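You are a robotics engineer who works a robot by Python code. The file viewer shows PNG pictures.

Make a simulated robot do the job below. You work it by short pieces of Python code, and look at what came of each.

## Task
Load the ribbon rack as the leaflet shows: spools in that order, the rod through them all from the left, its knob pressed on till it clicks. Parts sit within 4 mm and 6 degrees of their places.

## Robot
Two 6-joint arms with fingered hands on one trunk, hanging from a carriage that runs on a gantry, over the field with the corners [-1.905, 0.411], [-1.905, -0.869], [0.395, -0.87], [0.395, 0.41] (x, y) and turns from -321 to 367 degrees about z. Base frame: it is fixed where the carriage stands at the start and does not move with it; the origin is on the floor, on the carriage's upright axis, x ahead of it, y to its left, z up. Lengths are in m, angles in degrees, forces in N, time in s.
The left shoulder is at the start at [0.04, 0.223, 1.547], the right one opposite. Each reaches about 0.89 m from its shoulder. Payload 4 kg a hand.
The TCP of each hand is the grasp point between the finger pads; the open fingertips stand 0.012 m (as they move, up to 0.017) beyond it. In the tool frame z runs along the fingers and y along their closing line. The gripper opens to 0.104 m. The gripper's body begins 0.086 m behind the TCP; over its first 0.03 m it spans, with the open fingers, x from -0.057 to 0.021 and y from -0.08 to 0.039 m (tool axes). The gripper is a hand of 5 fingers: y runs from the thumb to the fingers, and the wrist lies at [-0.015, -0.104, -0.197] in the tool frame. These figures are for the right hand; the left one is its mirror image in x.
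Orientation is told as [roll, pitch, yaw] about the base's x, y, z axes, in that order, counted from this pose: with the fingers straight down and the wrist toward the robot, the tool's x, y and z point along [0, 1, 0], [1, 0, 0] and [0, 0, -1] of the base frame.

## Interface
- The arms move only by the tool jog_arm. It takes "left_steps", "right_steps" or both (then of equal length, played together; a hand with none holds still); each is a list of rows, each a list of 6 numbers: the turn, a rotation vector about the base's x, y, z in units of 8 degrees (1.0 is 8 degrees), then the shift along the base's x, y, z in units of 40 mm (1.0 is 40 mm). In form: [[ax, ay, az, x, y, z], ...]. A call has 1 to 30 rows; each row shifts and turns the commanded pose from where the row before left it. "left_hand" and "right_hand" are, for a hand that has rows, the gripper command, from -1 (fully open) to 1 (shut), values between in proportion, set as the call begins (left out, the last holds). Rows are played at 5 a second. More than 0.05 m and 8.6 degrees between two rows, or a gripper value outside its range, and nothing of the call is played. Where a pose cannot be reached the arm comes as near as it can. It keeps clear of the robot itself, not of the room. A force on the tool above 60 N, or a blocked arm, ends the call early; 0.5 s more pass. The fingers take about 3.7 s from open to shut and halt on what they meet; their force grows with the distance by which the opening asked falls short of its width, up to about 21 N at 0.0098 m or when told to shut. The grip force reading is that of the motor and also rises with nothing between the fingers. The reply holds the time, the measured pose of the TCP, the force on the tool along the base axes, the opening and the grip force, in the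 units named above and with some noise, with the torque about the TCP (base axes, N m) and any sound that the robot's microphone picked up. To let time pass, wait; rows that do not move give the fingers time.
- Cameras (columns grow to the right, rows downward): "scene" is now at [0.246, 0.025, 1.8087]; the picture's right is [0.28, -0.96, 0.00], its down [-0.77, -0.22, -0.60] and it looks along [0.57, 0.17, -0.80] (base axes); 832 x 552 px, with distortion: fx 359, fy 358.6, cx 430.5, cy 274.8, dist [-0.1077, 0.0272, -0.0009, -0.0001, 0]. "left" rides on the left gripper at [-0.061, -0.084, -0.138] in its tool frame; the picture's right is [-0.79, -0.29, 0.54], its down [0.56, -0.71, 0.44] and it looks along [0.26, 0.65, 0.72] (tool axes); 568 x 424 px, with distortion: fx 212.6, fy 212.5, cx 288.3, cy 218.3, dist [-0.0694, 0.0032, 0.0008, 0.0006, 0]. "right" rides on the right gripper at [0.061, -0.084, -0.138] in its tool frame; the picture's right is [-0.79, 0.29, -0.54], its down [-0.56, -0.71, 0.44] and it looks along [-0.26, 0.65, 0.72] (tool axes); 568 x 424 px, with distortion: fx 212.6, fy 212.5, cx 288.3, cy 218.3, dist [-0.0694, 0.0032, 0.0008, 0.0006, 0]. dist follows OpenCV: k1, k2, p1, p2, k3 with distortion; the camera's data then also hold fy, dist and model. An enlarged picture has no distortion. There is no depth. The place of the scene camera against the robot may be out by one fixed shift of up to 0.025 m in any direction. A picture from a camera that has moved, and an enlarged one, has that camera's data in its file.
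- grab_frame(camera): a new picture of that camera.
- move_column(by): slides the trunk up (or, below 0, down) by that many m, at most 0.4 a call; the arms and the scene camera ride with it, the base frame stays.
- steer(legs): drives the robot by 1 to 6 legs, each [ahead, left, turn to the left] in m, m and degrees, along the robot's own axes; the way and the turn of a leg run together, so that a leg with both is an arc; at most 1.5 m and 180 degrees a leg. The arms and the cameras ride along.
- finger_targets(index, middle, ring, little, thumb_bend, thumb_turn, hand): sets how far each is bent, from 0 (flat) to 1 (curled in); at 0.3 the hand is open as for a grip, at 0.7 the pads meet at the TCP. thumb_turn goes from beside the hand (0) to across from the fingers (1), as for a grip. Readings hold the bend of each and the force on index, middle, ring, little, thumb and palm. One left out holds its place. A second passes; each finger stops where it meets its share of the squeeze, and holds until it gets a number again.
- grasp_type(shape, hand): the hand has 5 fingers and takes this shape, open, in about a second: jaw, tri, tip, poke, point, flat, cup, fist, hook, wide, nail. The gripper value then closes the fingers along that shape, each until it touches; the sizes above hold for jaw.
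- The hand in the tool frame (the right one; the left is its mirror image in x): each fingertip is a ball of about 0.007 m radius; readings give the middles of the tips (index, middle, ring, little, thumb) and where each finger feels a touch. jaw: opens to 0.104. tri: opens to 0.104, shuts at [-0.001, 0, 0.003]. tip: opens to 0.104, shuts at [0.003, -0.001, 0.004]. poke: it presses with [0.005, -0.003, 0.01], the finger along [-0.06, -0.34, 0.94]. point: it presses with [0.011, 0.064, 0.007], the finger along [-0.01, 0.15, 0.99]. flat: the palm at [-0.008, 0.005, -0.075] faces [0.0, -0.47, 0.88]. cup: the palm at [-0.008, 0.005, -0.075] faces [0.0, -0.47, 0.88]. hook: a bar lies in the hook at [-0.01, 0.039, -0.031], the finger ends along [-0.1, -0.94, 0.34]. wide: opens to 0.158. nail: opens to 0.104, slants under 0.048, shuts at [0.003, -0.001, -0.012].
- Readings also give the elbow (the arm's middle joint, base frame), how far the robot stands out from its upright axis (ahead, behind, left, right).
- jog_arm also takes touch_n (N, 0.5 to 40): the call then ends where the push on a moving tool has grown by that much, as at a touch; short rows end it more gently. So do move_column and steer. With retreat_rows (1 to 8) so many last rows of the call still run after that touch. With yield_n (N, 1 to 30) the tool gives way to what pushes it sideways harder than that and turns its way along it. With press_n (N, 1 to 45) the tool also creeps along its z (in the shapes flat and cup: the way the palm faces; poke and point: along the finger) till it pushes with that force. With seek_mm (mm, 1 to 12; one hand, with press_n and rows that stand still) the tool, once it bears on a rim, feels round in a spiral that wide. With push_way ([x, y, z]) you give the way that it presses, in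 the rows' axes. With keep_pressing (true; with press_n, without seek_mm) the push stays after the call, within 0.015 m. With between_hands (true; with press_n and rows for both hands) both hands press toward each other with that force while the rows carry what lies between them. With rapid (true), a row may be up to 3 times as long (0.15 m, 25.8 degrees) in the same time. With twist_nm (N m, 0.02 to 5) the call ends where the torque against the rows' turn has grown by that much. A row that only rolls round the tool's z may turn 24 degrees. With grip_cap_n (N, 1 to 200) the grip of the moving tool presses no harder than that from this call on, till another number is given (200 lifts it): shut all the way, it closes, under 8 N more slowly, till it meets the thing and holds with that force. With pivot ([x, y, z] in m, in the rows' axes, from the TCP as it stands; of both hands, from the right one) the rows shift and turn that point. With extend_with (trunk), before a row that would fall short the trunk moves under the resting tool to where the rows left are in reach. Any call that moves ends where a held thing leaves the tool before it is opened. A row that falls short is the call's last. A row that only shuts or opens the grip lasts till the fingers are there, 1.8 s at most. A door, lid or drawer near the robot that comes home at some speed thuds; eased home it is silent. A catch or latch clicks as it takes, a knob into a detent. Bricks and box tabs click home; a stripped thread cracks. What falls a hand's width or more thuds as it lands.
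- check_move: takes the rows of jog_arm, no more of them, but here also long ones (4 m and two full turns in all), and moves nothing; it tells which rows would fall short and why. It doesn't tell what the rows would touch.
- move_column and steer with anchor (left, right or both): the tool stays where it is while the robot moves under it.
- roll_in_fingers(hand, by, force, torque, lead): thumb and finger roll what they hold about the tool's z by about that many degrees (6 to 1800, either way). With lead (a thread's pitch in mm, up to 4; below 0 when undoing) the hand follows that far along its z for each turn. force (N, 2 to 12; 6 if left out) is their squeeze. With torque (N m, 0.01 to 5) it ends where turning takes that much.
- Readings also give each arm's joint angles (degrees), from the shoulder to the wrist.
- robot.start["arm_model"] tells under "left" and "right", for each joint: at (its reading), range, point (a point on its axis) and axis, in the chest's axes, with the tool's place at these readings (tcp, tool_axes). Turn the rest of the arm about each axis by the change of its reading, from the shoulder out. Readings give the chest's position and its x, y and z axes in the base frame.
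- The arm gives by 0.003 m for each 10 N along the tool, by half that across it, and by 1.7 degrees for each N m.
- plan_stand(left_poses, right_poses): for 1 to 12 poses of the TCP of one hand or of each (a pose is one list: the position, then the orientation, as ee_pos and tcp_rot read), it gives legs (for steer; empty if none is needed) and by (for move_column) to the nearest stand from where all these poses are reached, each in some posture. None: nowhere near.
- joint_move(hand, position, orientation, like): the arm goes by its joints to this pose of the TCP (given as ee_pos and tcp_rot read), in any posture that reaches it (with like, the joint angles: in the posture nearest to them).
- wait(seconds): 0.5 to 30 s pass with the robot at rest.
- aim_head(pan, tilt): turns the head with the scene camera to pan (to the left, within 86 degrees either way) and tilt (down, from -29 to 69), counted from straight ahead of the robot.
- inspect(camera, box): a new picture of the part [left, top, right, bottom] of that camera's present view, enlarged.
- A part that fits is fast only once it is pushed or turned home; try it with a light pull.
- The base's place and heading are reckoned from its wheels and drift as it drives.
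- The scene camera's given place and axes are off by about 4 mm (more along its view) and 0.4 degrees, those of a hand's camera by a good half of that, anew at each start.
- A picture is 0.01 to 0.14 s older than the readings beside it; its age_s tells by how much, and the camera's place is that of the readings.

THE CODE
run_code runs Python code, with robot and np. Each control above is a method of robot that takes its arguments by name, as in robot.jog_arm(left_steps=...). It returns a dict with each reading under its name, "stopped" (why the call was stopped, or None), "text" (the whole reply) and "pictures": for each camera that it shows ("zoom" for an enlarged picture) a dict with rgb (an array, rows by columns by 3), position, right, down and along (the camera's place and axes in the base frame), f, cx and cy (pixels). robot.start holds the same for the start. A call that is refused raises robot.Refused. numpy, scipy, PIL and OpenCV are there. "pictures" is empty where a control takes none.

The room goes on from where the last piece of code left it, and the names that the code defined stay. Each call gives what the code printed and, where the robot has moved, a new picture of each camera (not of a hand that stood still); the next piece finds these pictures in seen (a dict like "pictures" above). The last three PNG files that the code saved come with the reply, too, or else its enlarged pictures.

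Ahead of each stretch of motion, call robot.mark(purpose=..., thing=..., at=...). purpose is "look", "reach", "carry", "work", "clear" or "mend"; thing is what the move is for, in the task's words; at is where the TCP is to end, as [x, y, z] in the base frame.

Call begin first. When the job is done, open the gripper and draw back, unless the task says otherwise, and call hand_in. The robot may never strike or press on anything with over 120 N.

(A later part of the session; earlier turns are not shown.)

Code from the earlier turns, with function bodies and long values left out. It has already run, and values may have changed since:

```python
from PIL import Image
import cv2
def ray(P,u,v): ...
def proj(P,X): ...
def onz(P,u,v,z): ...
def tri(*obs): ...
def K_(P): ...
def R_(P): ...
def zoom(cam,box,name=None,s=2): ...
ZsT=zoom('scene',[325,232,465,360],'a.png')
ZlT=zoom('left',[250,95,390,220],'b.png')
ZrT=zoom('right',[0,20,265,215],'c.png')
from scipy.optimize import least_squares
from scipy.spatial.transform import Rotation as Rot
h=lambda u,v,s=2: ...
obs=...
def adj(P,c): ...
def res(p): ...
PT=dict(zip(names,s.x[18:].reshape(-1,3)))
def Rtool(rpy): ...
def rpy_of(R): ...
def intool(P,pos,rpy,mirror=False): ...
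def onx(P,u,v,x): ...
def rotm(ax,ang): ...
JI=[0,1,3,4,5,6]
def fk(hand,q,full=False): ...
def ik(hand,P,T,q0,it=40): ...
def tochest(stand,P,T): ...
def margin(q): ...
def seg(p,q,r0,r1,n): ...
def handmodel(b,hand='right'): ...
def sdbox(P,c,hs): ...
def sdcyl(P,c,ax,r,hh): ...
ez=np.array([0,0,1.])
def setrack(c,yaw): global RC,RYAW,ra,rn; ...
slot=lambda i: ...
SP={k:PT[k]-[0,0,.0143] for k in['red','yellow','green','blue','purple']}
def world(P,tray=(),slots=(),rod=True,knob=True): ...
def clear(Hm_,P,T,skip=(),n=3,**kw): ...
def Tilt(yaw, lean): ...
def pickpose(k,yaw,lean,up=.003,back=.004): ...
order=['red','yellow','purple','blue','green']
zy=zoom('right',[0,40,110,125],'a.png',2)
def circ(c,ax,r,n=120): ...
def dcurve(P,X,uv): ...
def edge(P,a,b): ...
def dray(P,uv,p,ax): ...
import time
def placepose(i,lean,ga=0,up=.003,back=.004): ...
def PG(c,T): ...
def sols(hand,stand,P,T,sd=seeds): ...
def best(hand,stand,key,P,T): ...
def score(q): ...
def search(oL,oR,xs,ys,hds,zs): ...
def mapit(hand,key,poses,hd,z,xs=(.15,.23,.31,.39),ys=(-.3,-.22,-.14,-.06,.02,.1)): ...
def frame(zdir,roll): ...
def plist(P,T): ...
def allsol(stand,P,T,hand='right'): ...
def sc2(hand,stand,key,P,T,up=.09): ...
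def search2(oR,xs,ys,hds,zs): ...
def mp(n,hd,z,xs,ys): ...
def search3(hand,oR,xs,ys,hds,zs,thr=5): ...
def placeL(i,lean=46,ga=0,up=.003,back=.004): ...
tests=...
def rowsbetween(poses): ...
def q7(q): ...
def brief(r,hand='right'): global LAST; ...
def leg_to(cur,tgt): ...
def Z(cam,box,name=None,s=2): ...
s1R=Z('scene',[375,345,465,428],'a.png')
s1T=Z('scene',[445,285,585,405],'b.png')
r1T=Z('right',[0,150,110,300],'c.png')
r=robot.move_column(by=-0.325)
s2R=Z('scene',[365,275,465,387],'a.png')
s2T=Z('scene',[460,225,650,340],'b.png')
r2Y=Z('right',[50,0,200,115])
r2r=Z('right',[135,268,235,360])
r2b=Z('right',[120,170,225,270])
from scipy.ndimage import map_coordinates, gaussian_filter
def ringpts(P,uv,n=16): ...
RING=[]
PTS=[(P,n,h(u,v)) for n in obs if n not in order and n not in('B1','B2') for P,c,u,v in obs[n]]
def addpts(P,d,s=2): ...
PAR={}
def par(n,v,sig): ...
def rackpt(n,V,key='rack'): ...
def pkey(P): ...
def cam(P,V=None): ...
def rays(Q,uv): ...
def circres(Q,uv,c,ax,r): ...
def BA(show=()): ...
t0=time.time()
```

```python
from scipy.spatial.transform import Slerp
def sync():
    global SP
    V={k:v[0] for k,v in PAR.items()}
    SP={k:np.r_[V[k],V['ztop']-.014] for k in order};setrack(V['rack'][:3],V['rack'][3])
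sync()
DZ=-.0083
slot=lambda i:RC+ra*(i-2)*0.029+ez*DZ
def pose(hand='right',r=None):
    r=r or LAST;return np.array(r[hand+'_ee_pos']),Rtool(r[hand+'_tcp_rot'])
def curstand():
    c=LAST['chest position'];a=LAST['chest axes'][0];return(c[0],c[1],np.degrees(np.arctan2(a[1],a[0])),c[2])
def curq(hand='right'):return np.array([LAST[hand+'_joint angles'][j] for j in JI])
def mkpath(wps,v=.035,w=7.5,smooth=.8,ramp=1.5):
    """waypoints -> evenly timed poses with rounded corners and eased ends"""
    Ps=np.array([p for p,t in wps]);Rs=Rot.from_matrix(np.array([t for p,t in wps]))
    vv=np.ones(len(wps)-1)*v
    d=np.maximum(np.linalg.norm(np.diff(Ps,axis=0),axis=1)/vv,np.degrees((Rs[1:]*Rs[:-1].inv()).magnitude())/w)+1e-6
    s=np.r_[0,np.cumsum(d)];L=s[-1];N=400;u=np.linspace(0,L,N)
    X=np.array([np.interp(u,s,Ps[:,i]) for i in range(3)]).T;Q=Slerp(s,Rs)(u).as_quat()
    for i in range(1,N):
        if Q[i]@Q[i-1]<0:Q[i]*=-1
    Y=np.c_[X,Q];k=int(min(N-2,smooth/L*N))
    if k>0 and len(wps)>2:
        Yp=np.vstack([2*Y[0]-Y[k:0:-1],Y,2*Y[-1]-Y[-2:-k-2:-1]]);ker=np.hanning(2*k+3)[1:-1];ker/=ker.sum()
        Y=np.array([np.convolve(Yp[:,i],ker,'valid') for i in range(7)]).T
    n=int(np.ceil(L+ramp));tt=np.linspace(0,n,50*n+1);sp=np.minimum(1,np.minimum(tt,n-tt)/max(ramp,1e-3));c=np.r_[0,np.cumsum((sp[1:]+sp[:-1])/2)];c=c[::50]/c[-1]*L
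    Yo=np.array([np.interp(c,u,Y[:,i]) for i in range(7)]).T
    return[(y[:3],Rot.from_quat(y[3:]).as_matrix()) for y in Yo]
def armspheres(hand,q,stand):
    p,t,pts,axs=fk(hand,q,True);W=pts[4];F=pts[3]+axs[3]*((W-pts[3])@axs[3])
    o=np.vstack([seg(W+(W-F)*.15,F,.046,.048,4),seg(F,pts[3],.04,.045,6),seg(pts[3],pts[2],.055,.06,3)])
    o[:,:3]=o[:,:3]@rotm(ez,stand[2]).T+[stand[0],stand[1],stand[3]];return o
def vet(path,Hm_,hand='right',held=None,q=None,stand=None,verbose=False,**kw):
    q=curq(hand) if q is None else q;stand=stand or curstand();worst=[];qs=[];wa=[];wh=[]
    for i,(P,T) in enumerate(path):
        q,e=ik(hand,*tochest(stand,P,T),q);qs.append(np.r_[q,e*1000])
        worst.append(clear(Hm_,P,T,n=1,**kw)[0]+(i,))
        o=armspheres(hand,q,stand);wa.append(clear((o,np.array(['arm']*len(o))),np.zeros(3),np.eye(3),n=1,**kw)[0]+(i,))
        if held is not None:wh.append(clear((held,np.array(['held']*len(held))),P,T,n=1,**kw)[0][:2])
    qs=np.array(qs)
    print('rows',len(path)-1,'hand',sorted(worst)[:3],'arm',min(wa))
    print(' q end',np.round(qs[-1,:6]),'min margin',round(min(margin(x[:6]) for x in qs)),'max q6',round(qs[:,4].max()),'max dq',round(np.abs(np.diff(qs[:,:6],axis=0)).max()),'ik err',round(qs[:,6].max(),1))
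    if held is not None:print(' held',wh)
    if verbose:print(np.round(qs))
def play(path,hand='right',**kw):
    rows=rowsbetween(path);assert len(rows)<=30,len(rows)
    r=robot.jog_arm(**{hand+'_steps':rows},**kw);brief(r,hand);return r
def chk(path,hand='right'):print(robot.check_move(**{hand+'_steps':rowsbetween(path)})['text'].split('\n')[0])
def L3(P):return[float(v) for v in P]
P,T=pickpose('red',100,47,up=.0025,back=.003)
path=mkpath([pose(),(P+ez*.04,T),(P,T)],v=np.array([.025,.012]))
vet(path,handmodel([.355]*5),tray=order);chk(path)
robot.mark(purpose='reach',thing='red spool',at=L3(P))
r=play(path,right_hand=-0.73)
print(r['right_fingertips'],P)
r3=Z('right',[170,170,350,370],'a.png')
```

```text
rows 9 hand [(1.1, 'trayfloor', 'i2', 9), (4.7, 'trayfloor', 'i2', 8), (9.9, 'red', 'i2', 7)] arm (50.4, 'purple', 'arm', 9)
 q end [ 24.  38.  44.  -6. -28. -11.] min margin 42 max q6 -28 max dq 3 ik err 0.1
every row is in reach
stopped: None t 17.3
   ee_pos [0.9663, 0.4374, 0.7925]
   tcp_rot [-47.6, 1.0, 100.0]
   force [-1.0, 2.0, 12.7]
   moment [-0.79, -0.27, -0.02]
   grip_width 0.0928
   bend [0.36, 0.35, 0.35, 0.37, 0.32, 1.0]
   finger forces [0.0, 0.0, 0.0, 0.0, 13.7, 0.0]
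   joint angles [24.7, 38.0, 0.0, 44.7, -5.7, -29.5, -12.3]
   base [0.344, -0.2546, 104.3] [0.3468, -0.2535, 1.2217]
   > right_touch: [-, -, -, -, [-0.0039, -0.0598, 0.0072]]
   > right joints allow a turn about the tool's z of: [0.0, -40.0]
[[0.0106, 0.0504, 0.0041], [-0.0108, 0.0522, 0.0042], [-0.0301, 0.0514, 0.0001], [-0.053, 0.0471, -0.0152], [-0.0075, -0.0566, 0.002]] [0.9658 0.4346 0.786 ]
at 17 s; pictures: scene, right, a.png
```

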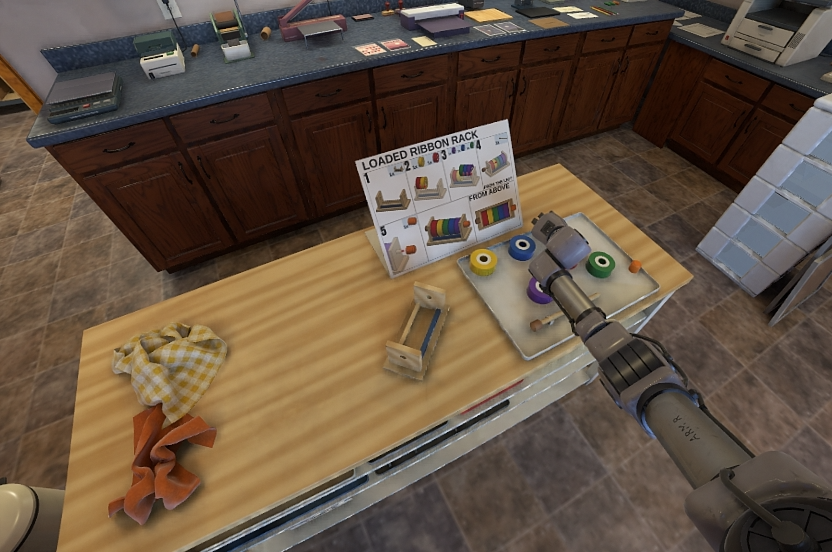

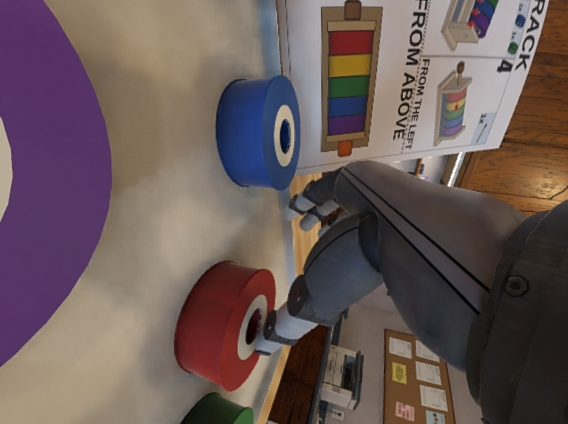

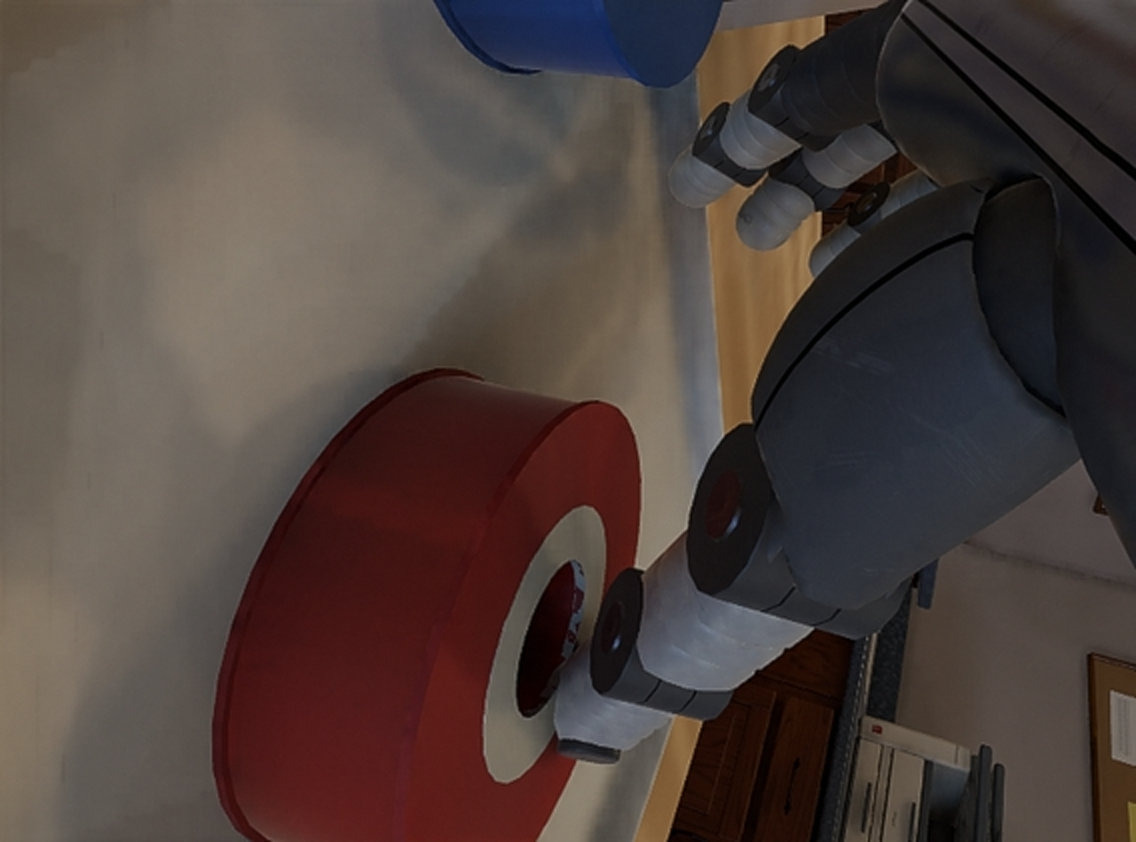

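```python
Q=cam(r3)
print('pred red',proj(Q,SP['red']+ez*.014)*2,'actual',onz(Q,*h(551,637),.7928),SP['red'])
P_,T_=pose()
for f in LAST['right_fingertips']:print(P_+T_@np.array(f),proj(Q,P_+T_@np.array(f))*2)
print(rowsbetween(path))
r3b=Z('right',[150,50,330,424],'a.png');s3=Z('scene',[500,195,630,290],'b.png')
Q=cam(r3b);print('blue pred',proj(Q,SP['blue']+ez*.014)*2)
```

```text
pred red [[675.0904 405.7314]] actual [0.9652 0.3826 0.7928] [0.9738 0.436  0.7788]
[0.9535 0.4861 0.781 ] [[692.295  180.1713]]
[0.9674 0.4907 0.7967] [[762.6137 224.1562]]
[0.9774 0.4919 0.8138] [[831.4434 262.3606]]
[0.9821 0.4889 0.8411] [[942.0002 303.0161]]
[0.9825 0.3829 0.7977] [[597.1278 698.4347]]
[[-0.007895621735672032, 0.03264366744176487, -0.03785438888824108, 0.14048522296583876, -0.06670863782406167, -0.10947016961693756], [-0.021712978071722417, 0.08977016111870517, -0.10409965717271227, 0.3863343631560656, -0.18344875401616334, -0.30104296644657136], [-0.023686879846162984, 0.09793106284939593, -0.1135632368499484, 0.42145566889752184, -0.20012591347217806, -0.32841050885080714], [-0.023641782241408456, 0.09774461126125161, -0.11334702306394931, 0.42065324169432705, -0.1997448853145664, -0.3283066565854281], [-0.013876975434046262, 0.057372982943183014, -0.06653110321884796, 0.24691011426084264, -0.11724391391205874, -0.30582035838326027], [-0.0003461524569605974, 0.001431133109900957, -0.001659576681745523, 0.006159022488771981, -0.002924578057963978, -0.2746617110050642], [0.0, 0.0, 0.0, 0.0, 0.0, -0.27386459391409157], [0.0, 0.0, 0.0, 0.0, 0.0, -0.2510425444212455], [0.0, 0.0, 0.0, 0.0, 0.0, -0.09128819797136756]]
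blue pred [[673.1052 208.6382]]
at 17 s; pictures: a.png, b.png
```

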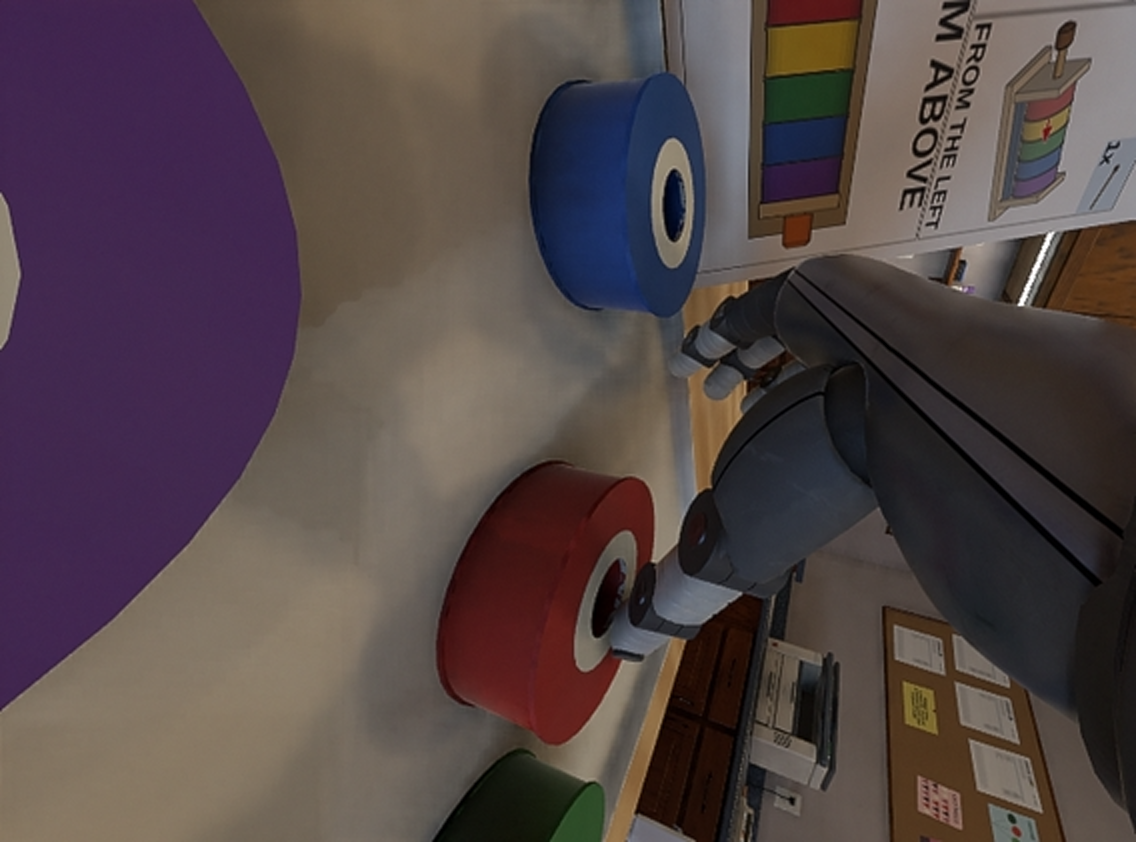

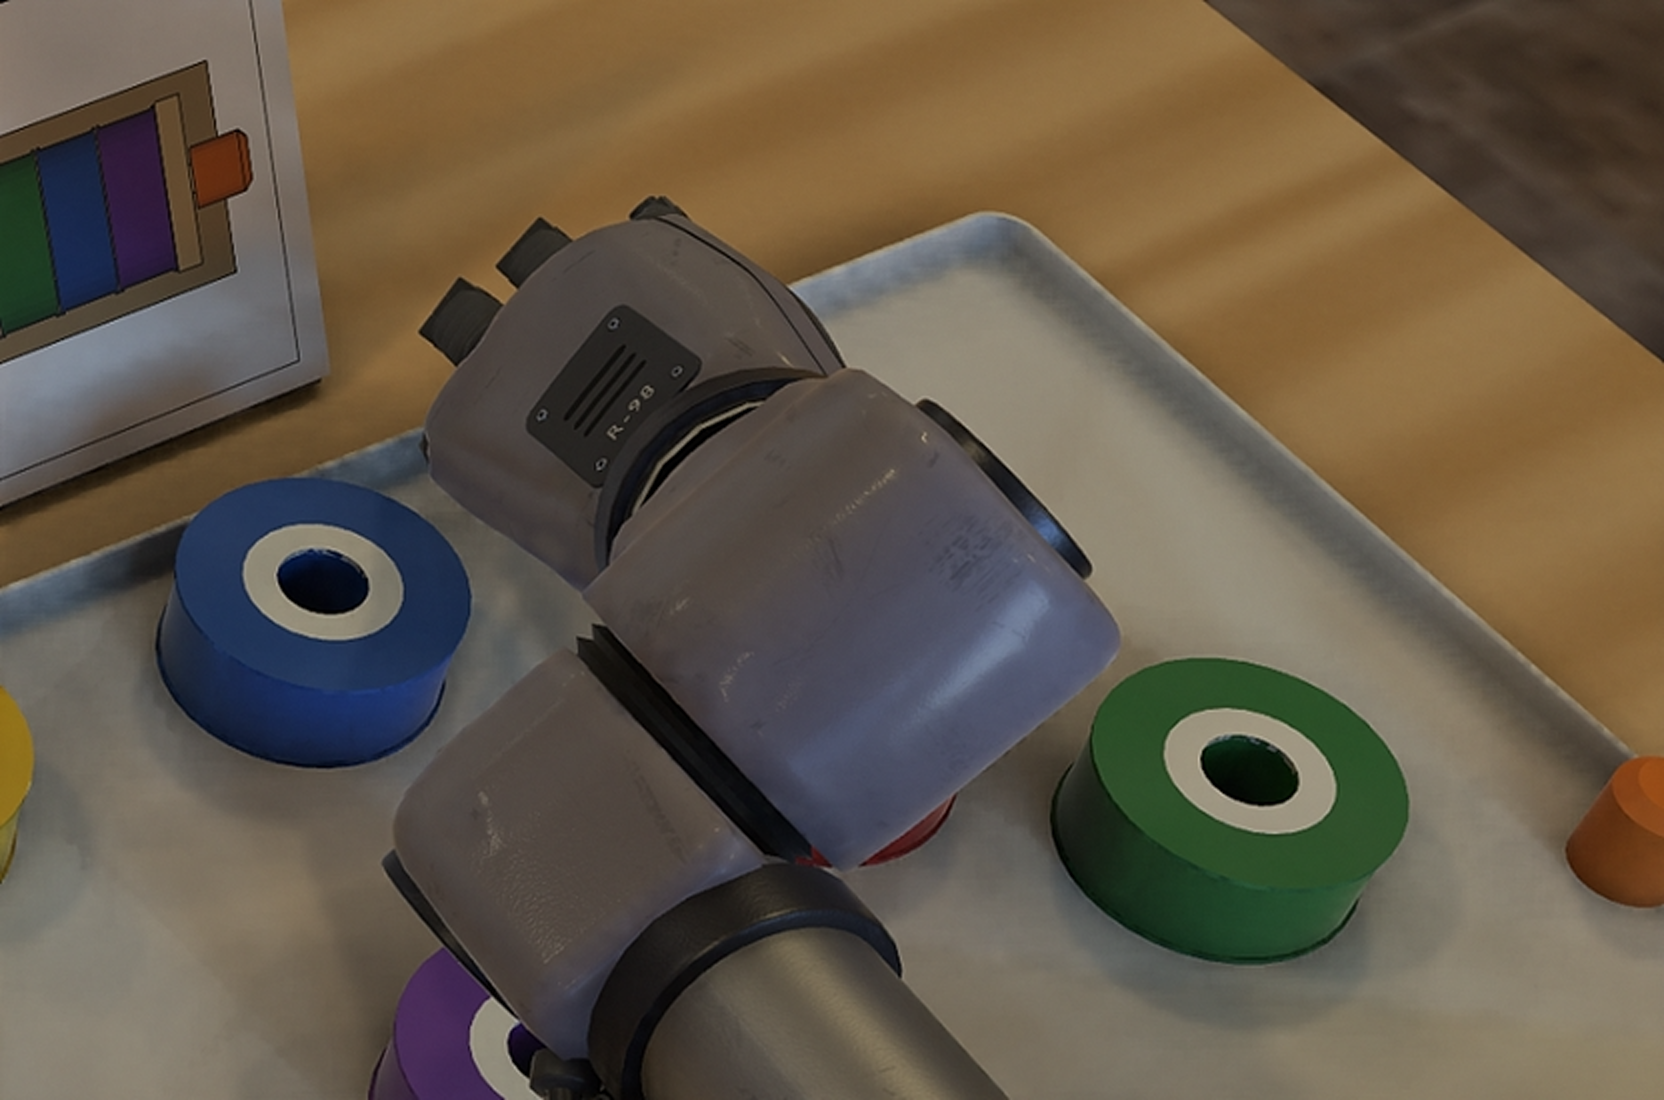

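```python
def flatspool(P,guess):
    Q=cam(P);q=ringpts(P,proj(Q,guess)[0])
    s=least_squares(lambda x:circres(Q,q,x,ez,PAR['rring'][0][0]),guess);return s.x,np.abs(s.fun).max()
for k in('blue','green'):print(k,flatspool(s3,SP[k]+ez*.014),SP[k])
print('blue',flatspool(r3b,SP['blue']+ez*.014))
SP['red']=np.array([.9652,.3826,.7788])
for yw in range(70,135,8):print(yw,clear(handmodel([.355]*5),*pickpose('red',yw,47,up=.003,back=.003),skip=('i2','m2','t2'),tray=order[1:]))
```

```text
blue (array([0.8757, 0.4619, 0.7937]), np.float64(0.06905356715144807)) [0.8761 0.4624 0.7788]
green (array([1.0317, 0.3167, 0.7917]), np.float64(0.05237276719305428)) [1.0301 0.3161 0.7788]
blue (array([0.8753, 0.4629, 0.793 ]), np.float64(0.13459799070758036))
70 [(12.7, 'trayfloor', 'i1'), (16.7, 'table', 'i1'), (24.5, 'blue', 'i0')]
78 [(12.7, 'trayfloor', 'i1'), (16.7, 'table', 'i1'), (23.1, 'blue', 'i0')]
86 [(12.7, 'trayfloor', 'i1'), (16.7, 'table', 'i1'), (22.0, 'blue', 'i0')]
94 [(12.7, 'trayfloor', 'i1'), (16.7, 'table', 'i1'), (21.7, 'blue', 'i0')]
102 [(12.7, 'trayfloor', 'i1'), (16.7, 'table', 'i1'), (17.9, 'green', 't2')]
110 [(11.1, 'green', 't2'), (12.7, 'trayfloor', 'i1'), (16.7, 'table', 'i1')]
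118 [(5.2, 'green', 't2'), (12.7, 'trayfloor', 'i1'), (16.7, 'table', 'i1')]
126 [(0.5, 'green', 't2'), (12.7, 'trayfloor', 'i1'), (16.7, 'table', 'i1')]
134 [(-2.3, 'green', 't2'), (12.7, 'trayfloor', 'i1'), (16.7, 'table', 'i1')]
at 17 s; pictures: none, as the robot has not moved
```

```python
Pc,Tc=P,T
P,T=pickpose('red',100,47,up=.003,back=.003)
path=mkpath([(Pc,Tc),(Pc+ez*.04,Tc),(P+ez*.038,T)],v=.015,smooth=1)
robot.mark(purpose='mend',thing='red spool',at=L3(P))
r=play(path);CMD=path[-1];print(CMD[0],r['right_fingertips'])
def zoomat(camn,X,half,name=None,s=2):
    F=robot.grab_frame(camera=camn)['pictures'][camn];u,v=proj(F,X)[0];H,W=F['rgb'].shape[:2]
    return Z(camn,[max(0,u-half),max(0,v-half*.72),min(W,u+half),min(H,v+half*.72)],name,s)
r4=zoomat('right',SP['red']+ez*.007,75,'a.png');print(flatspool(r4,SP['red']+ez*.014))
```

```text
stopped: None t 19.4
   ee_pos [0.9554, 0.3802, 0.8244]
   tcp_rot [-46.9, 0.0, 99.8]
   force [0.3, -0.6, 1.3]
   moment [0.0, 0.0, -0.01]
   grip_width 0.0894
   bend [0.36, 0.35, 0.35, 0.37, 0.36, 0.98]
   finger forces [0.1, 0.1, 0.0, 0.0, 0.0, 0.0]
   joint angles [3.3, 47.3, 0.0, 72.4, -0.2, -41.0, 0.7]
   base [0.344, -0.2546, 104.3] [0.3462, -0.2554, 1.2224]
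   > right joints allow a turn about the tool's z of: [110.0, -80.0]
[0.9572 0.3812 0.8246] [[0.0106, 0.0504, 0.0041], [-0.0108, 0.0522, 0.0042], [-0.0301, 0.0514, 0.0001], [-0.0529, 0.0493, -0.015], [0.0009, -0.0525, 0.003]]
(array([0.9629, 0.3829, 0.7924]), np.float64(0.15178924617164757))
at 19 s; pictures: scene, right, a.png
```

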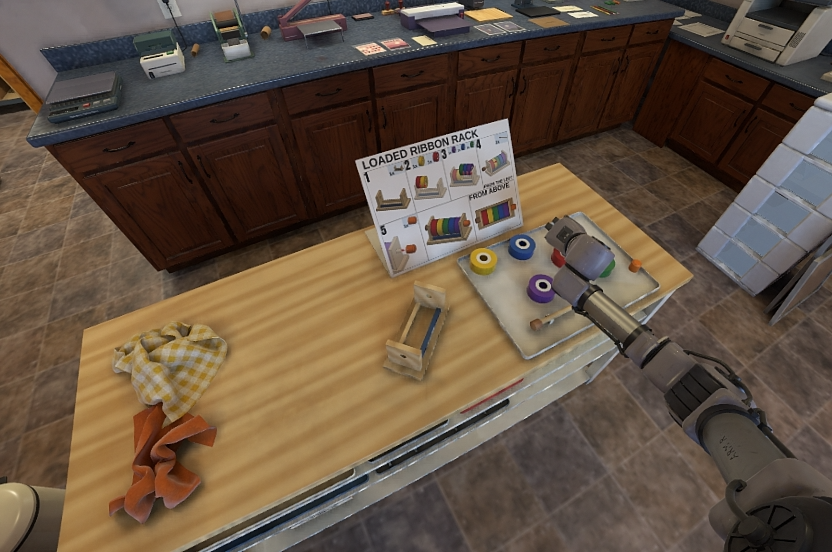

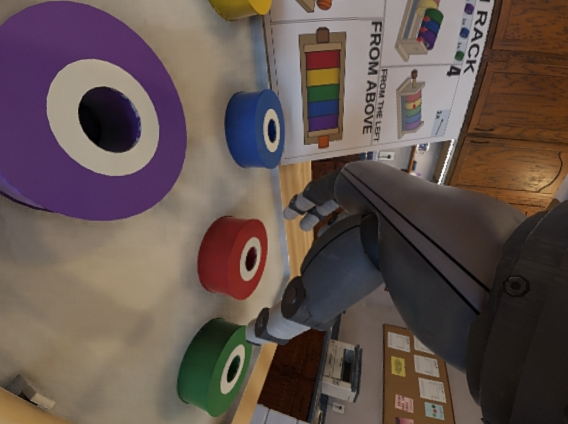

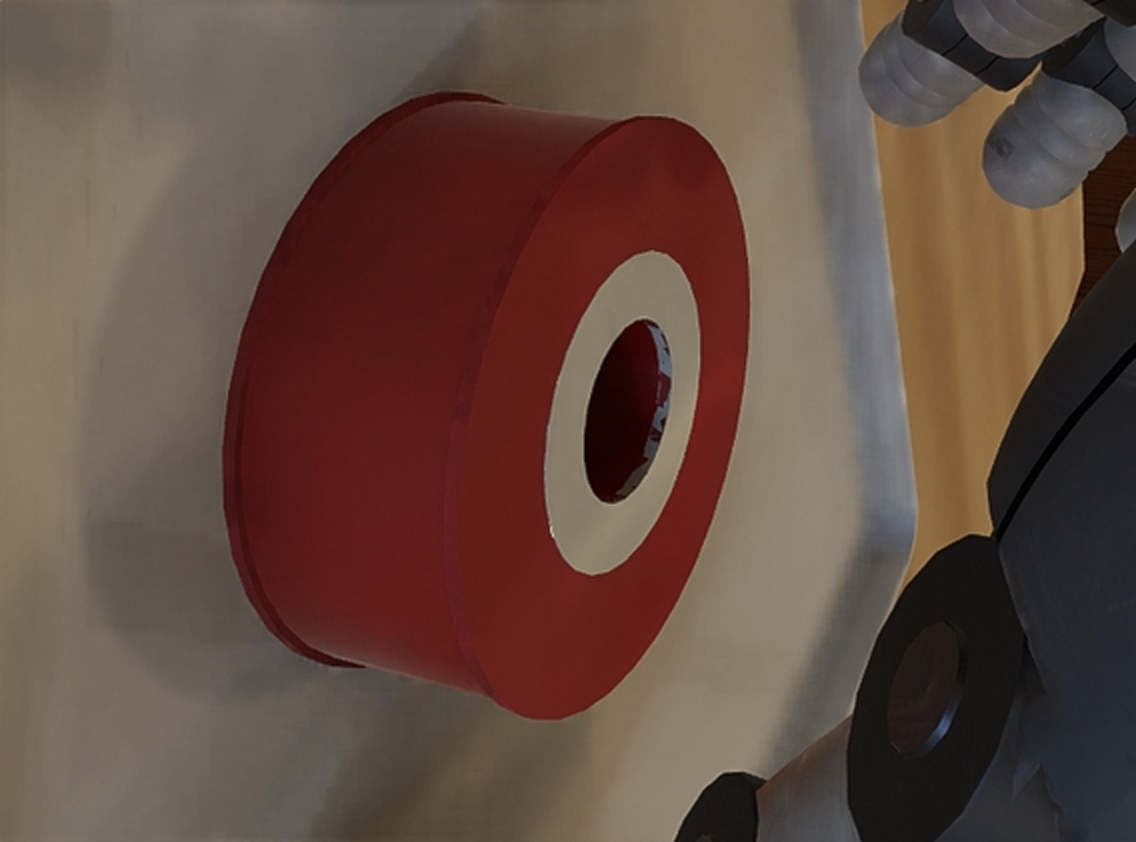

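```python
SP['red']=np.array([.9629,.3829,.7784])
P,T=pickpose('red',100,47,up=.003,back=.003)
robot.mark(purpose='reach',thing='red spool',at=L3(P))
path=mkpath([pose(),(P,T)],v=.008,ramp=.5)
r=play(path,touch_n=4);print(P)
r5=zoomat('right',SP['red']+ez*.007,125,'a.png')
```

```text
stopped: None t 21.3
   ee_pos [0.9559, 0.382, 0.7837]
   tcp_rot [-46.9, 0.1, 99.8]
   force [0.4, -0.6, 0.0]
   moment [-0.03, -0.02, -0.04]
   grip_width 0.0894
   bend [0.36, 0.35, 0.35, 0.37, 0.36, 0.98]
   finger forces [0.1, 0.0, 0.1, 0.0, 0.0, 0.1]
   joint angles [6.3, 42.5, 0.0, 64.2, -5.5, -35.0, 0.8]
   base [0.344, -0.2546, 104.3] [0.3461, -0.2556, 1.2224]
   > right joints allow a turn about the tool's z of: [90.0, -70.0]
[0.9549 0.3815 0.7862]
at 21 s; pictures: scene, right, a.png
```

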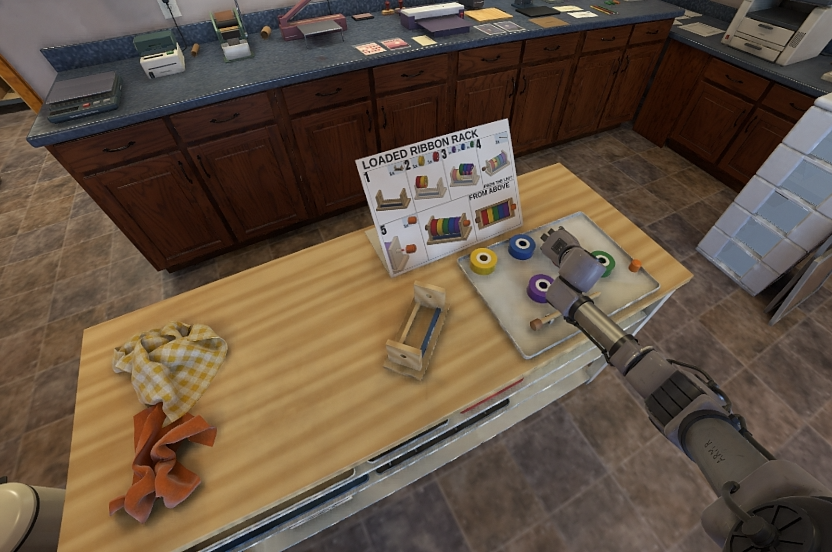

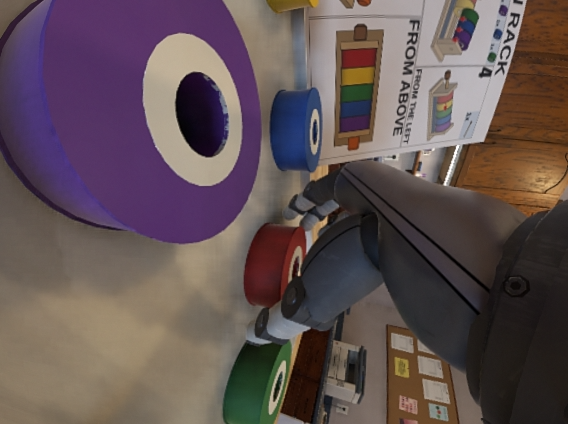

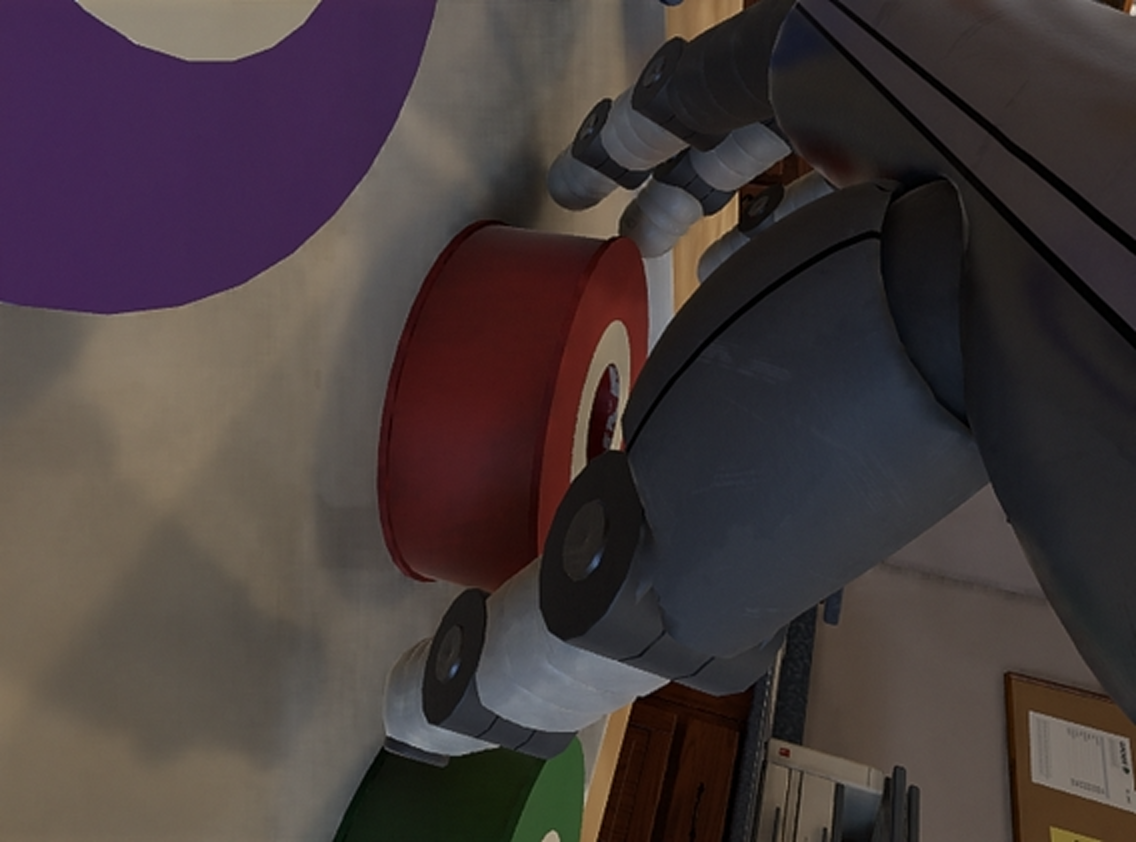

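```python
r=robot.finger_targets(hand='right',index=.6,middle=.6,thumb_bend=.6,ring=.2,little=.2);brief(r);print(r['right_fingertips'],r['right_gripper_force'])
r5=zoomat('right',SP['red']+ez*.007,125,'a.png')
```

```text
stopped: None t 22.5
   ee_pos [0.9547, 0.3807, 0.7848]
   tcp_rot [-47.0, 0.3, 99.9]
   force [0.0, -1.9, 1.8]
   moment [-0.06, -0.02, 0.0]
   grip_width 0.0618
   bend [0.42, 0.42, 0.2, 0.19, 0.41, 0.98]
   finger forces [6.6, 6.4, 0.0, 0.1, 14.4, 0.0]
   joint angles [6.3, 42.6, 0.0, 64.4, -5.3, -35.2, 0.6]
   base [0.344, -0.2546, 104.3] [0.3463, -0.2554, 1.2224]
   > left_mean force: [0.02, 0.02, -0.03]
   > right_mean force: [-0.07, -0.26, 0.65]
   > right_touch: [[0.0083, 0.0371, 0.0073], [-0.01, 0.038, 0.0051], -, -, [0.003, -0.0298, 0.0051]]
[[0.0088, 0.0404, 0.0064], [-0.0098, 0.0436, 0.005], [-0.032, 0.073, -0.0054], [-0.0553, 0.0633, -0.0231], [0.0041, -0.0354, 0.0051]] 13.8
at 23 s; pictures: scene, right, a.png
```

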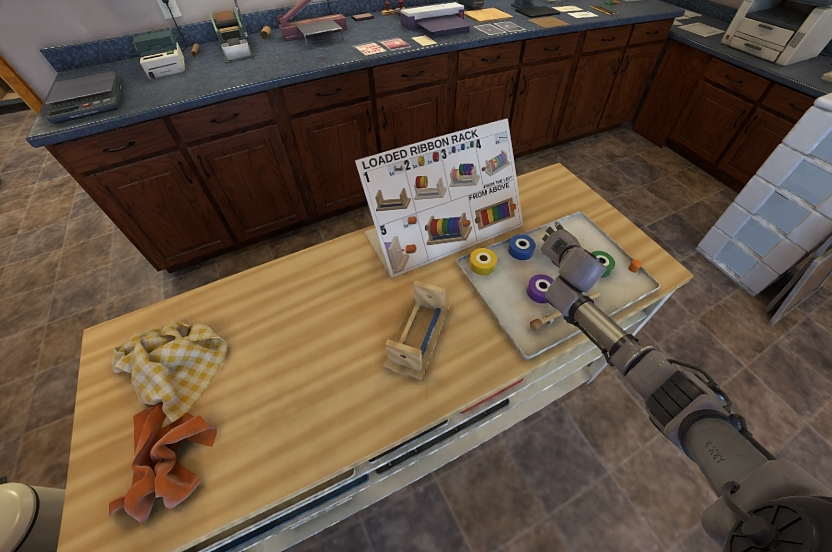

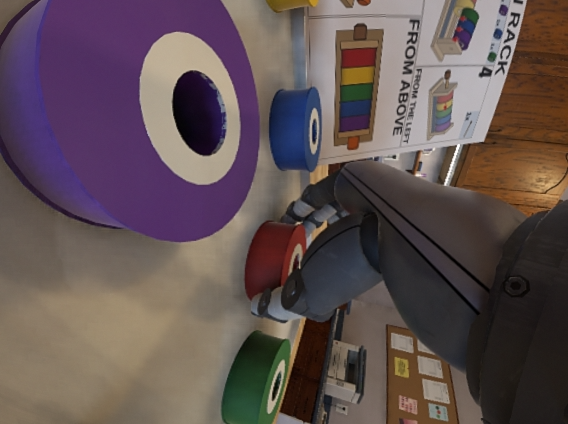

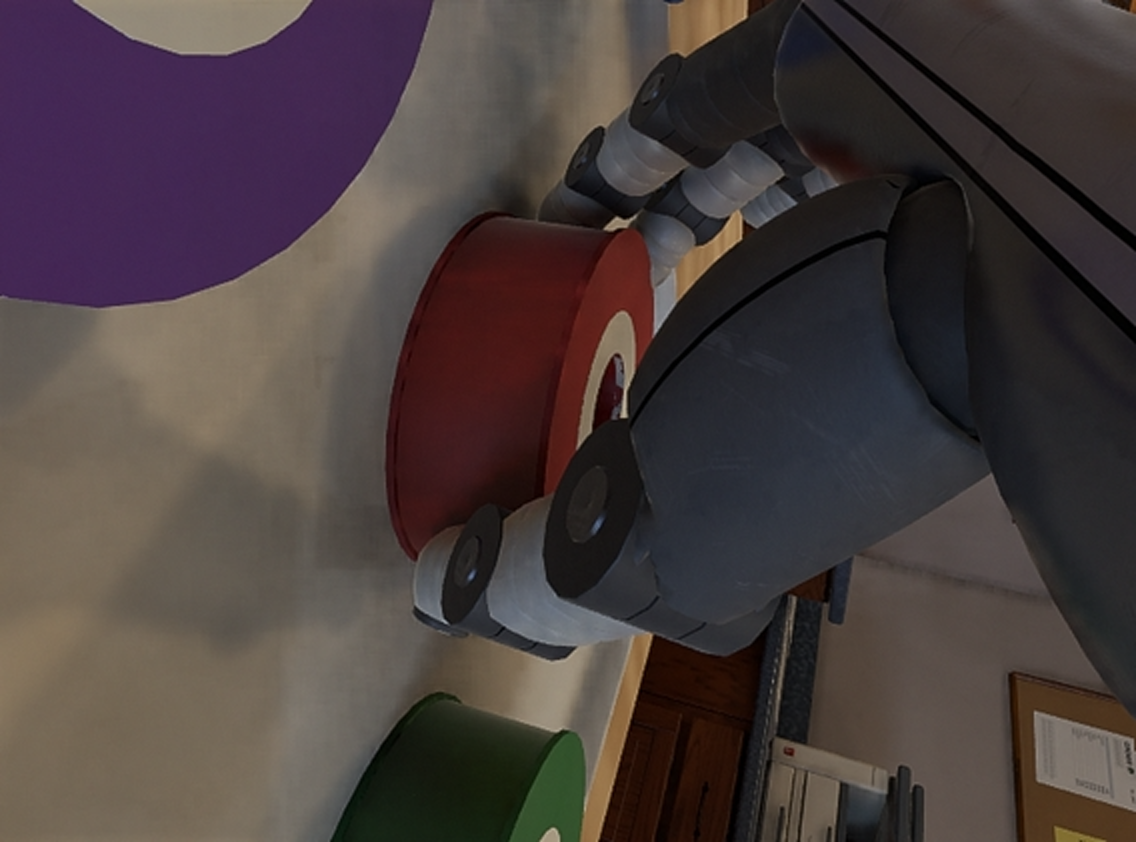

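```python
HUE=dict(red=(0,14),yellow=(49,11),green=(135,40),blue=(217,22),purple=(272,28))
def cmask(P,k):
    hsv=cv2.cvtColor(P['rgb'].astype(np.float32)/255,cv2.COLOR_RGB2HSV);dh=np.abs((hsv[...,0]-HUE[k][0]+180)%360-180)
    return gaussian_filter(((dh<HUE[k][1])&(hsv[...,1]>(.55 if k=='yellow' else .36))&(hsv[...,2]>.05)).astype(float),.8)
RS,TH=.0348,.028
def spoolcurves(Q,c,ax,RS,TH,n=72):
    o=Q['position'];sg=1 if (o-c)@ax>0 else -1;a=ax*sg;out=[]
    for nm,cc,r in(('top',c+a*TH/2,RS),('bot',c-a*TH/2,RS),('ring',c+a*TH/2,PAR['rring'][0][0])):
        X=circ(cc,ax,r,n+1)[:-1];rad=(X-cc)/r;face=((o-X)*rad).sum(1)/np.linalg.norm(o-X,axis=1)
        ok=face<-.02 if nm=='top' else face>.02 if nm=='bot' else np.ones(n,bool)
        if (o-c)@a<TH/2:ok=face>.02 if nm!='ring' else np.zeros(n,bool)
        p=proj(Q,X);tg=proj(Q,X+1e-5*np.cross(ax,rad))-p;tg/=np.linalg.norm(tg,axis=1)[:,None];nr=np.c_[tg[:,1],-tg[:,0]]
        ref=proj(Q,cc if nm=='ring' else c)[0];nr*=np.sign(((p-ref)*nr).sum(1))[:,None]
        if nm=='ring':nr=-nr
        out.append((p,nr,ok))
    return[np.concatenate(x) for x in zip(*out)]
def fitspool(Ps,k,c,ax,free=False,name=None,rng_=(24,12,6,3,3),sa=.2,dims=None):
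    ax=np.array(ax,float);u=np.cross(ax,[.3,.5,.8]);u/=np.linalg.norm(u);v=np.cross(ax,u);Qs=[cam(P) if 'cam' in P else P for P in Ps];Ms=[cmask(P,k) for P in Ps]
    x=np.r_[c,0,0,RS,TH];x0=x.copy()
    def un(x):a=ax+x[3]*u+x[4]*v;return x[:3],a/np.linalg.norm(a),x[5],x[6]
    for R in rng_:
        data=[]
        for Q,M in zip(Qs,Ms):
            p,nr,ok=spoolcurves(Q,*un(x));ss=np.arange(-R-2,R+2.01,.25);idx=[];tg=[]
            for i in np.where(ok)[0]:
                if not(3<p[i,0]<M.shape[1]-4 and 3<p[i,1]<M.shape[0]-4):continue
                val=map_coordinates(M,[p[i,1]+ss*nr[i,1],p[i,0]+ss*nr[i,0]],order=1,mode='nearest')-.5
                j=np.where((val[:-1]>0)&(val[1:]<=0))[0]
                if len(j):j=j[np.abs(ss[j]).argmin()];idx.append(i);tg.append(p[i]+nr[i]*(ss[j]+.25*val[j]/(val[j]-val[j+1])))
            data.append((Q,np.array(idx,int),np.array(tg).reshape(-1,2)))
        def f(x):
            o=[(x[5:]-x0[5:])/(1 if free else 1e-6),x[3:5]/sa,(x[:3]-x0[:3])/.02]
            for Q,idx,tg in data:
                p,nr,ok=spoolcurves(Q,*un(x));o.append(((p[idx]-tg)*nr[idx]).sum(1))
            return np.concatenate(o)
        s=least_squares(f,x,x_scale=[1e-3]*3+[.02]*2+[1e-3]*2,loss='cauchy',f_scale=max(R/5,.6));x=s.x
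    e=s.fun[7:];print(k,'inl',(np.abs(e)<1.2).sum(),'of',len(e),'rms',np.sqrt((e[np.abs(e)<1.2]**2).mean()).round(2),x[5:] if free else '')
    if name:
        ims=[]
        for P,Q in zip(Ps,Qs):
            im=cv2.resize(P['rgb'],None,fx=2,fy=2,interpolation=cv2.INTER_CUBIC);p,nr,ok=spoolcurves(Q,*un(x))
            for q in p[ok]:cv2.circle(im,(int(round(q[0]*2+.5)),int(round(q[1]*2+.5))),2,(0,255,255),-1)
            ims.append(cv2.resize(im,(int(im.shape[1]*842/im.shape[0]),842)))
        Image.fromarray(np.hstack(ims)).save(name)
    return un(x)[:2]
print(fitspool([r4],'red',SP['red'],ez,free=True))
print(fitspool([r2b],'blue',SP['blue'],ez,free=True))
print(fitspool([s3],'green',SP['green'],ez,free=True))
c,a=fitspool([r5],'red',SP['red']+[0,.004,0],ez,name='a.png');print(c,a)
P_,T_=pose();print(T_.T@(c-P_),T_.T@a)
```

```text
red inl 144 of 144 rms 0.26 [0.0349 0.0282]
(array([0.9627, 0.3828, 0.7784]), array([0.0022, 0.0007, 1.    ]))
blue inl 141 of 143 rms 0.37 [0.0345 0.028 ]
(array([0.8752, 0.4614, 0.7799]), array([0.0021, 0.0039, 1.    ]))
green inl 134 of 134 rms 0.23 [0.0344 0.0278]
(array([1.0258, 0.3139, 0.7839]), array([-0.0043, -0.0016,  1.    ]))
red inl 80 of 84 rms 0.34 
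[0.9629 0.3853 0.778 ] [-0.0005 -0.0032  1.    ]
[-0.0011  0.0031  0.0111] [-0.7306 -0.0083 -0.6827]
at 23 s; pictures: a.png
```

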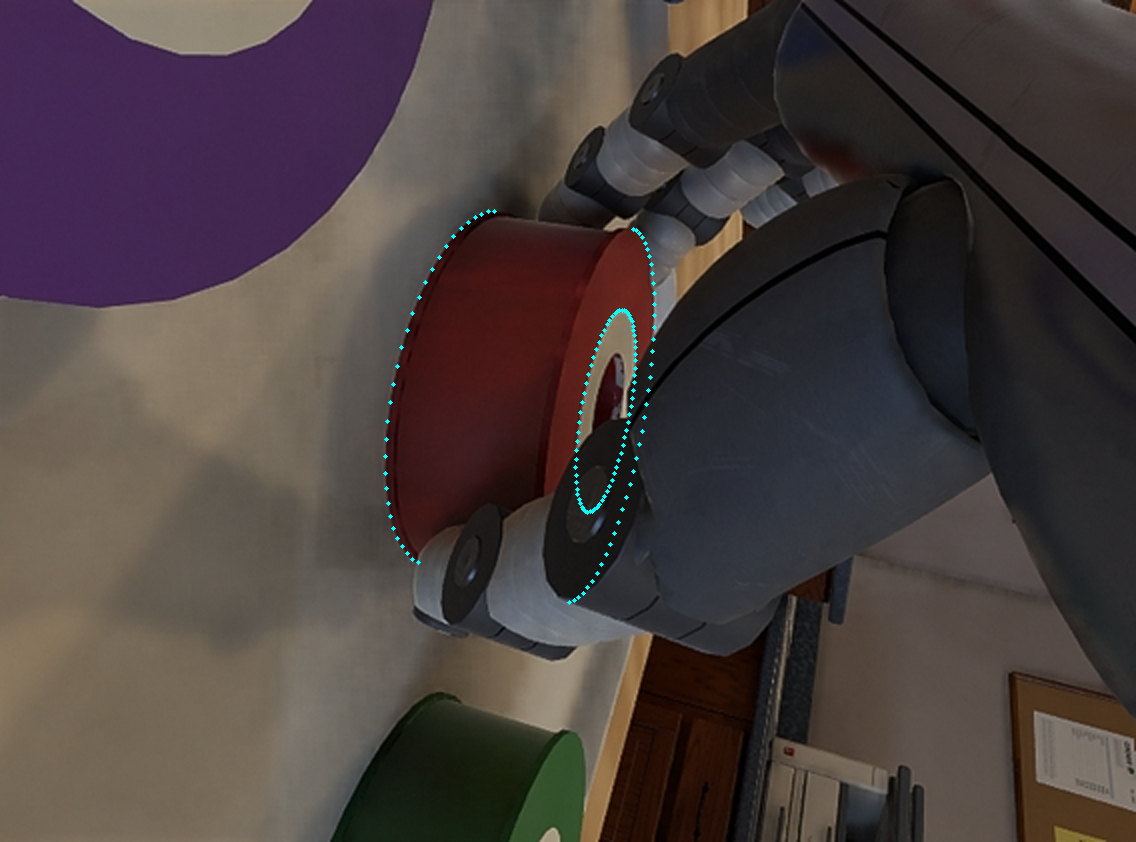

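```python
def align(a,b):
    v=np.cross(a,b);s=np.linalg.norm(v);return np.eye(3) if s<1e-9 else rotm(v,np.degrees(np.arctan2(s,a@b)))
def inhand(c,a):
    global HC,HA
    P_,T_=pose();HC,HA=T_.T@(c-P_),T_.T@a;print('in hand',HC,HA)
inhand(c,a)
def heldsph():
    o=[np.c_[circ(HC+HA*s*.012,HA,.033,25),np.full(25,.002)] for s in(-1,0,1)];return np.vstack(o)
def target(X,side,ga=0):
    T0=rotm(ra,ga)@Tilt(RYAW+90,-45*side);T=align(T0@HA,side*ra)@T0;return X-T@HC,T
P0,T0=pose();P1,T1=target(slot(0)+ra*.010+ez*.03,1)
sl=Slerp([0,1],Rot.from_matrix([T0,T1]));mid=lambda t:sl([t]).as_matrix()[0]
path=mkpath([(P0,T0),(P0+ez*.06,T0),(np.array([.84,.37,.90]),mid(.3)),(P1+ez*.055+ra*.03-rn*.02,T1),(P1,T1)],v=np.array([.022,.035,.035,.02]),smooth=1.2)
Hc=handmodel([.42,.42,.2,.2,.46])
vet(path,Hc,held=heldsph(),tray=order[1:]);chk(path)
```

```text
in hand [-0.0011  0.0031  0.0111] [-0.7306 -0.0083 -0.6827]
rows 21 hand [(-2.1, 'trayfloor', 'i2', 0), (5.1, 'trayfloor', 'i2', 1), (11.1, 'upL', 'i2', 21)] arm (45.8, 'rod', 'arm', 0)
 q end [ 25.  28.  83.  78. -90.  -9.] min margin 23 max q6 -35 max dq 11 ik err 0.1
 held [(-2.1, 'trayfloor'), (5.1, 'trayfloor'), (24.8, 'trayfloor'), (34.0, 'green'), (52.6, 'green'), (55.0, 'blue'), (61.5, 'blue'), (71.5, 'blue'), (69.4, 'purple'), (68.3, 'purple'), (76.4, 'purple'), (85.0, 'rimN'), (68.3, 'upR'), (41.4, 'upR'), (27.1, 'upR'), (26.5, 'upR'), (50.2, 'upR'), (44.2, 'upL'), (30.6, 'upL'), (21.7, 'upL'), (13.5, 'upL'), (10.5, 'upL')]
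every row is in reach
at 23 s; pictures: scene
```

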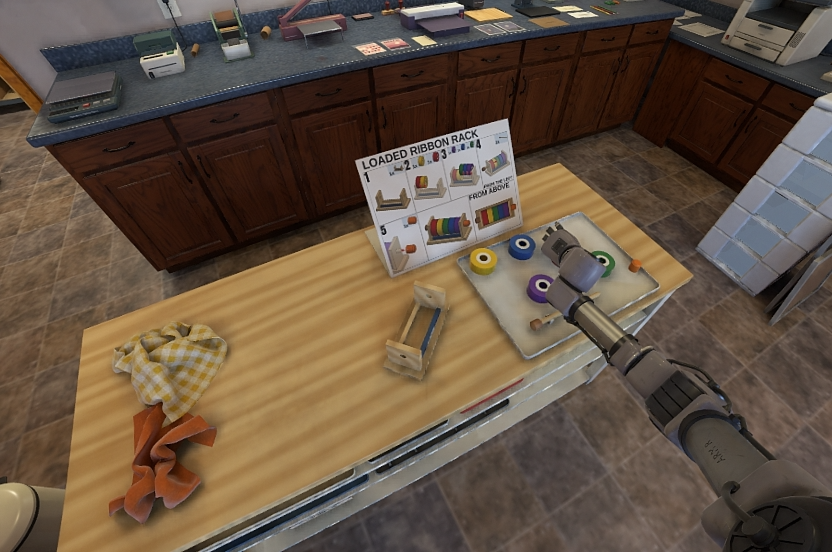

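```python
robot.mark(purpose='carry',thing='red spool',at=L3(target(slot(0),1)[0]))
r=play(path);print(P1,r['right_fingertips'])
P_,T_=pose()
r6=zoomat('right',RC-ra*.03,150,'b.png',3);s6=zoomat('scene',RC,70,'c.png')
r6s=zoomat('right',P_+T_@HC,80)
c,a=fitspool([r6s],'red',P_+T_@HC,T_@HA,name='a.png');inhand(c,a)
def rk(X):return np.round(np.array([(X-RC)@ra,(X-RC)@rn,(X-RC)@ez])*1000,1)
def rka(a):a=a*np.sign(a@ra);return np.round(np.degrees([a@rn,a@ez]),1)
print(rk(c),rka(a))
c2,a2=fitspool([s6],'red',c,a);print(rk(c2),rka(a2))
```

```text
stopped: None t 27.2
   ee_pos [0.4847, 0.3282, 0.8535]
   tcp_rot [42.8, -0.2, 133.8]
   force [-0.6, 0.1, -0.2]
   moment [-0.04, -0.01, 0.03]
   grip_width 0.0623
   bend [0.42, 0.42, 0.2, 0.19, 0.58, 0.97]
   finger forces [7.4, 6.3, 0.0, 0.0, 14.2, 0.1]
   joint angles [25.1, 28.1, 0.0, 82.9, 78.4, -89.4, -9.2]
   base [0.344, -0.2546, 104.3] [0.3462, -0.2555, 1.2224]
   > right_touch: [[0.0082, 0.0369, 0.0074], [-0.0096, 0.0378, 0.0059], -, -, [0.0049, -0.0302, 0.0037]]
   > right joints allow a turn about the tool's z of: [70.0, -50.0]
[0.4826 0.3259 0.8527] [[0.0093, 0.0419, 0.0065], [-0.01, 0.0431, 0.0059], [-0.0332, 0.0735, -0.0049], [-0.0553, 0.0633, -0.0231], [0.0045, -0.0354, 0.0051]]
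red inl 76 of 82 rms 0.49 
in hand [0.0015 0.0026 0.0112] [-0.7421 -0.0313 -0.6696]
[-46.8  -0.3  24.2] [-1.6 -0.7]
red inl 78 of 83 rms 0.33 
[-49.6  -1.   23.9] [-1.7 -1. ]
at 27 s; pictures: scene, right, b.png, c.png, a.png
```

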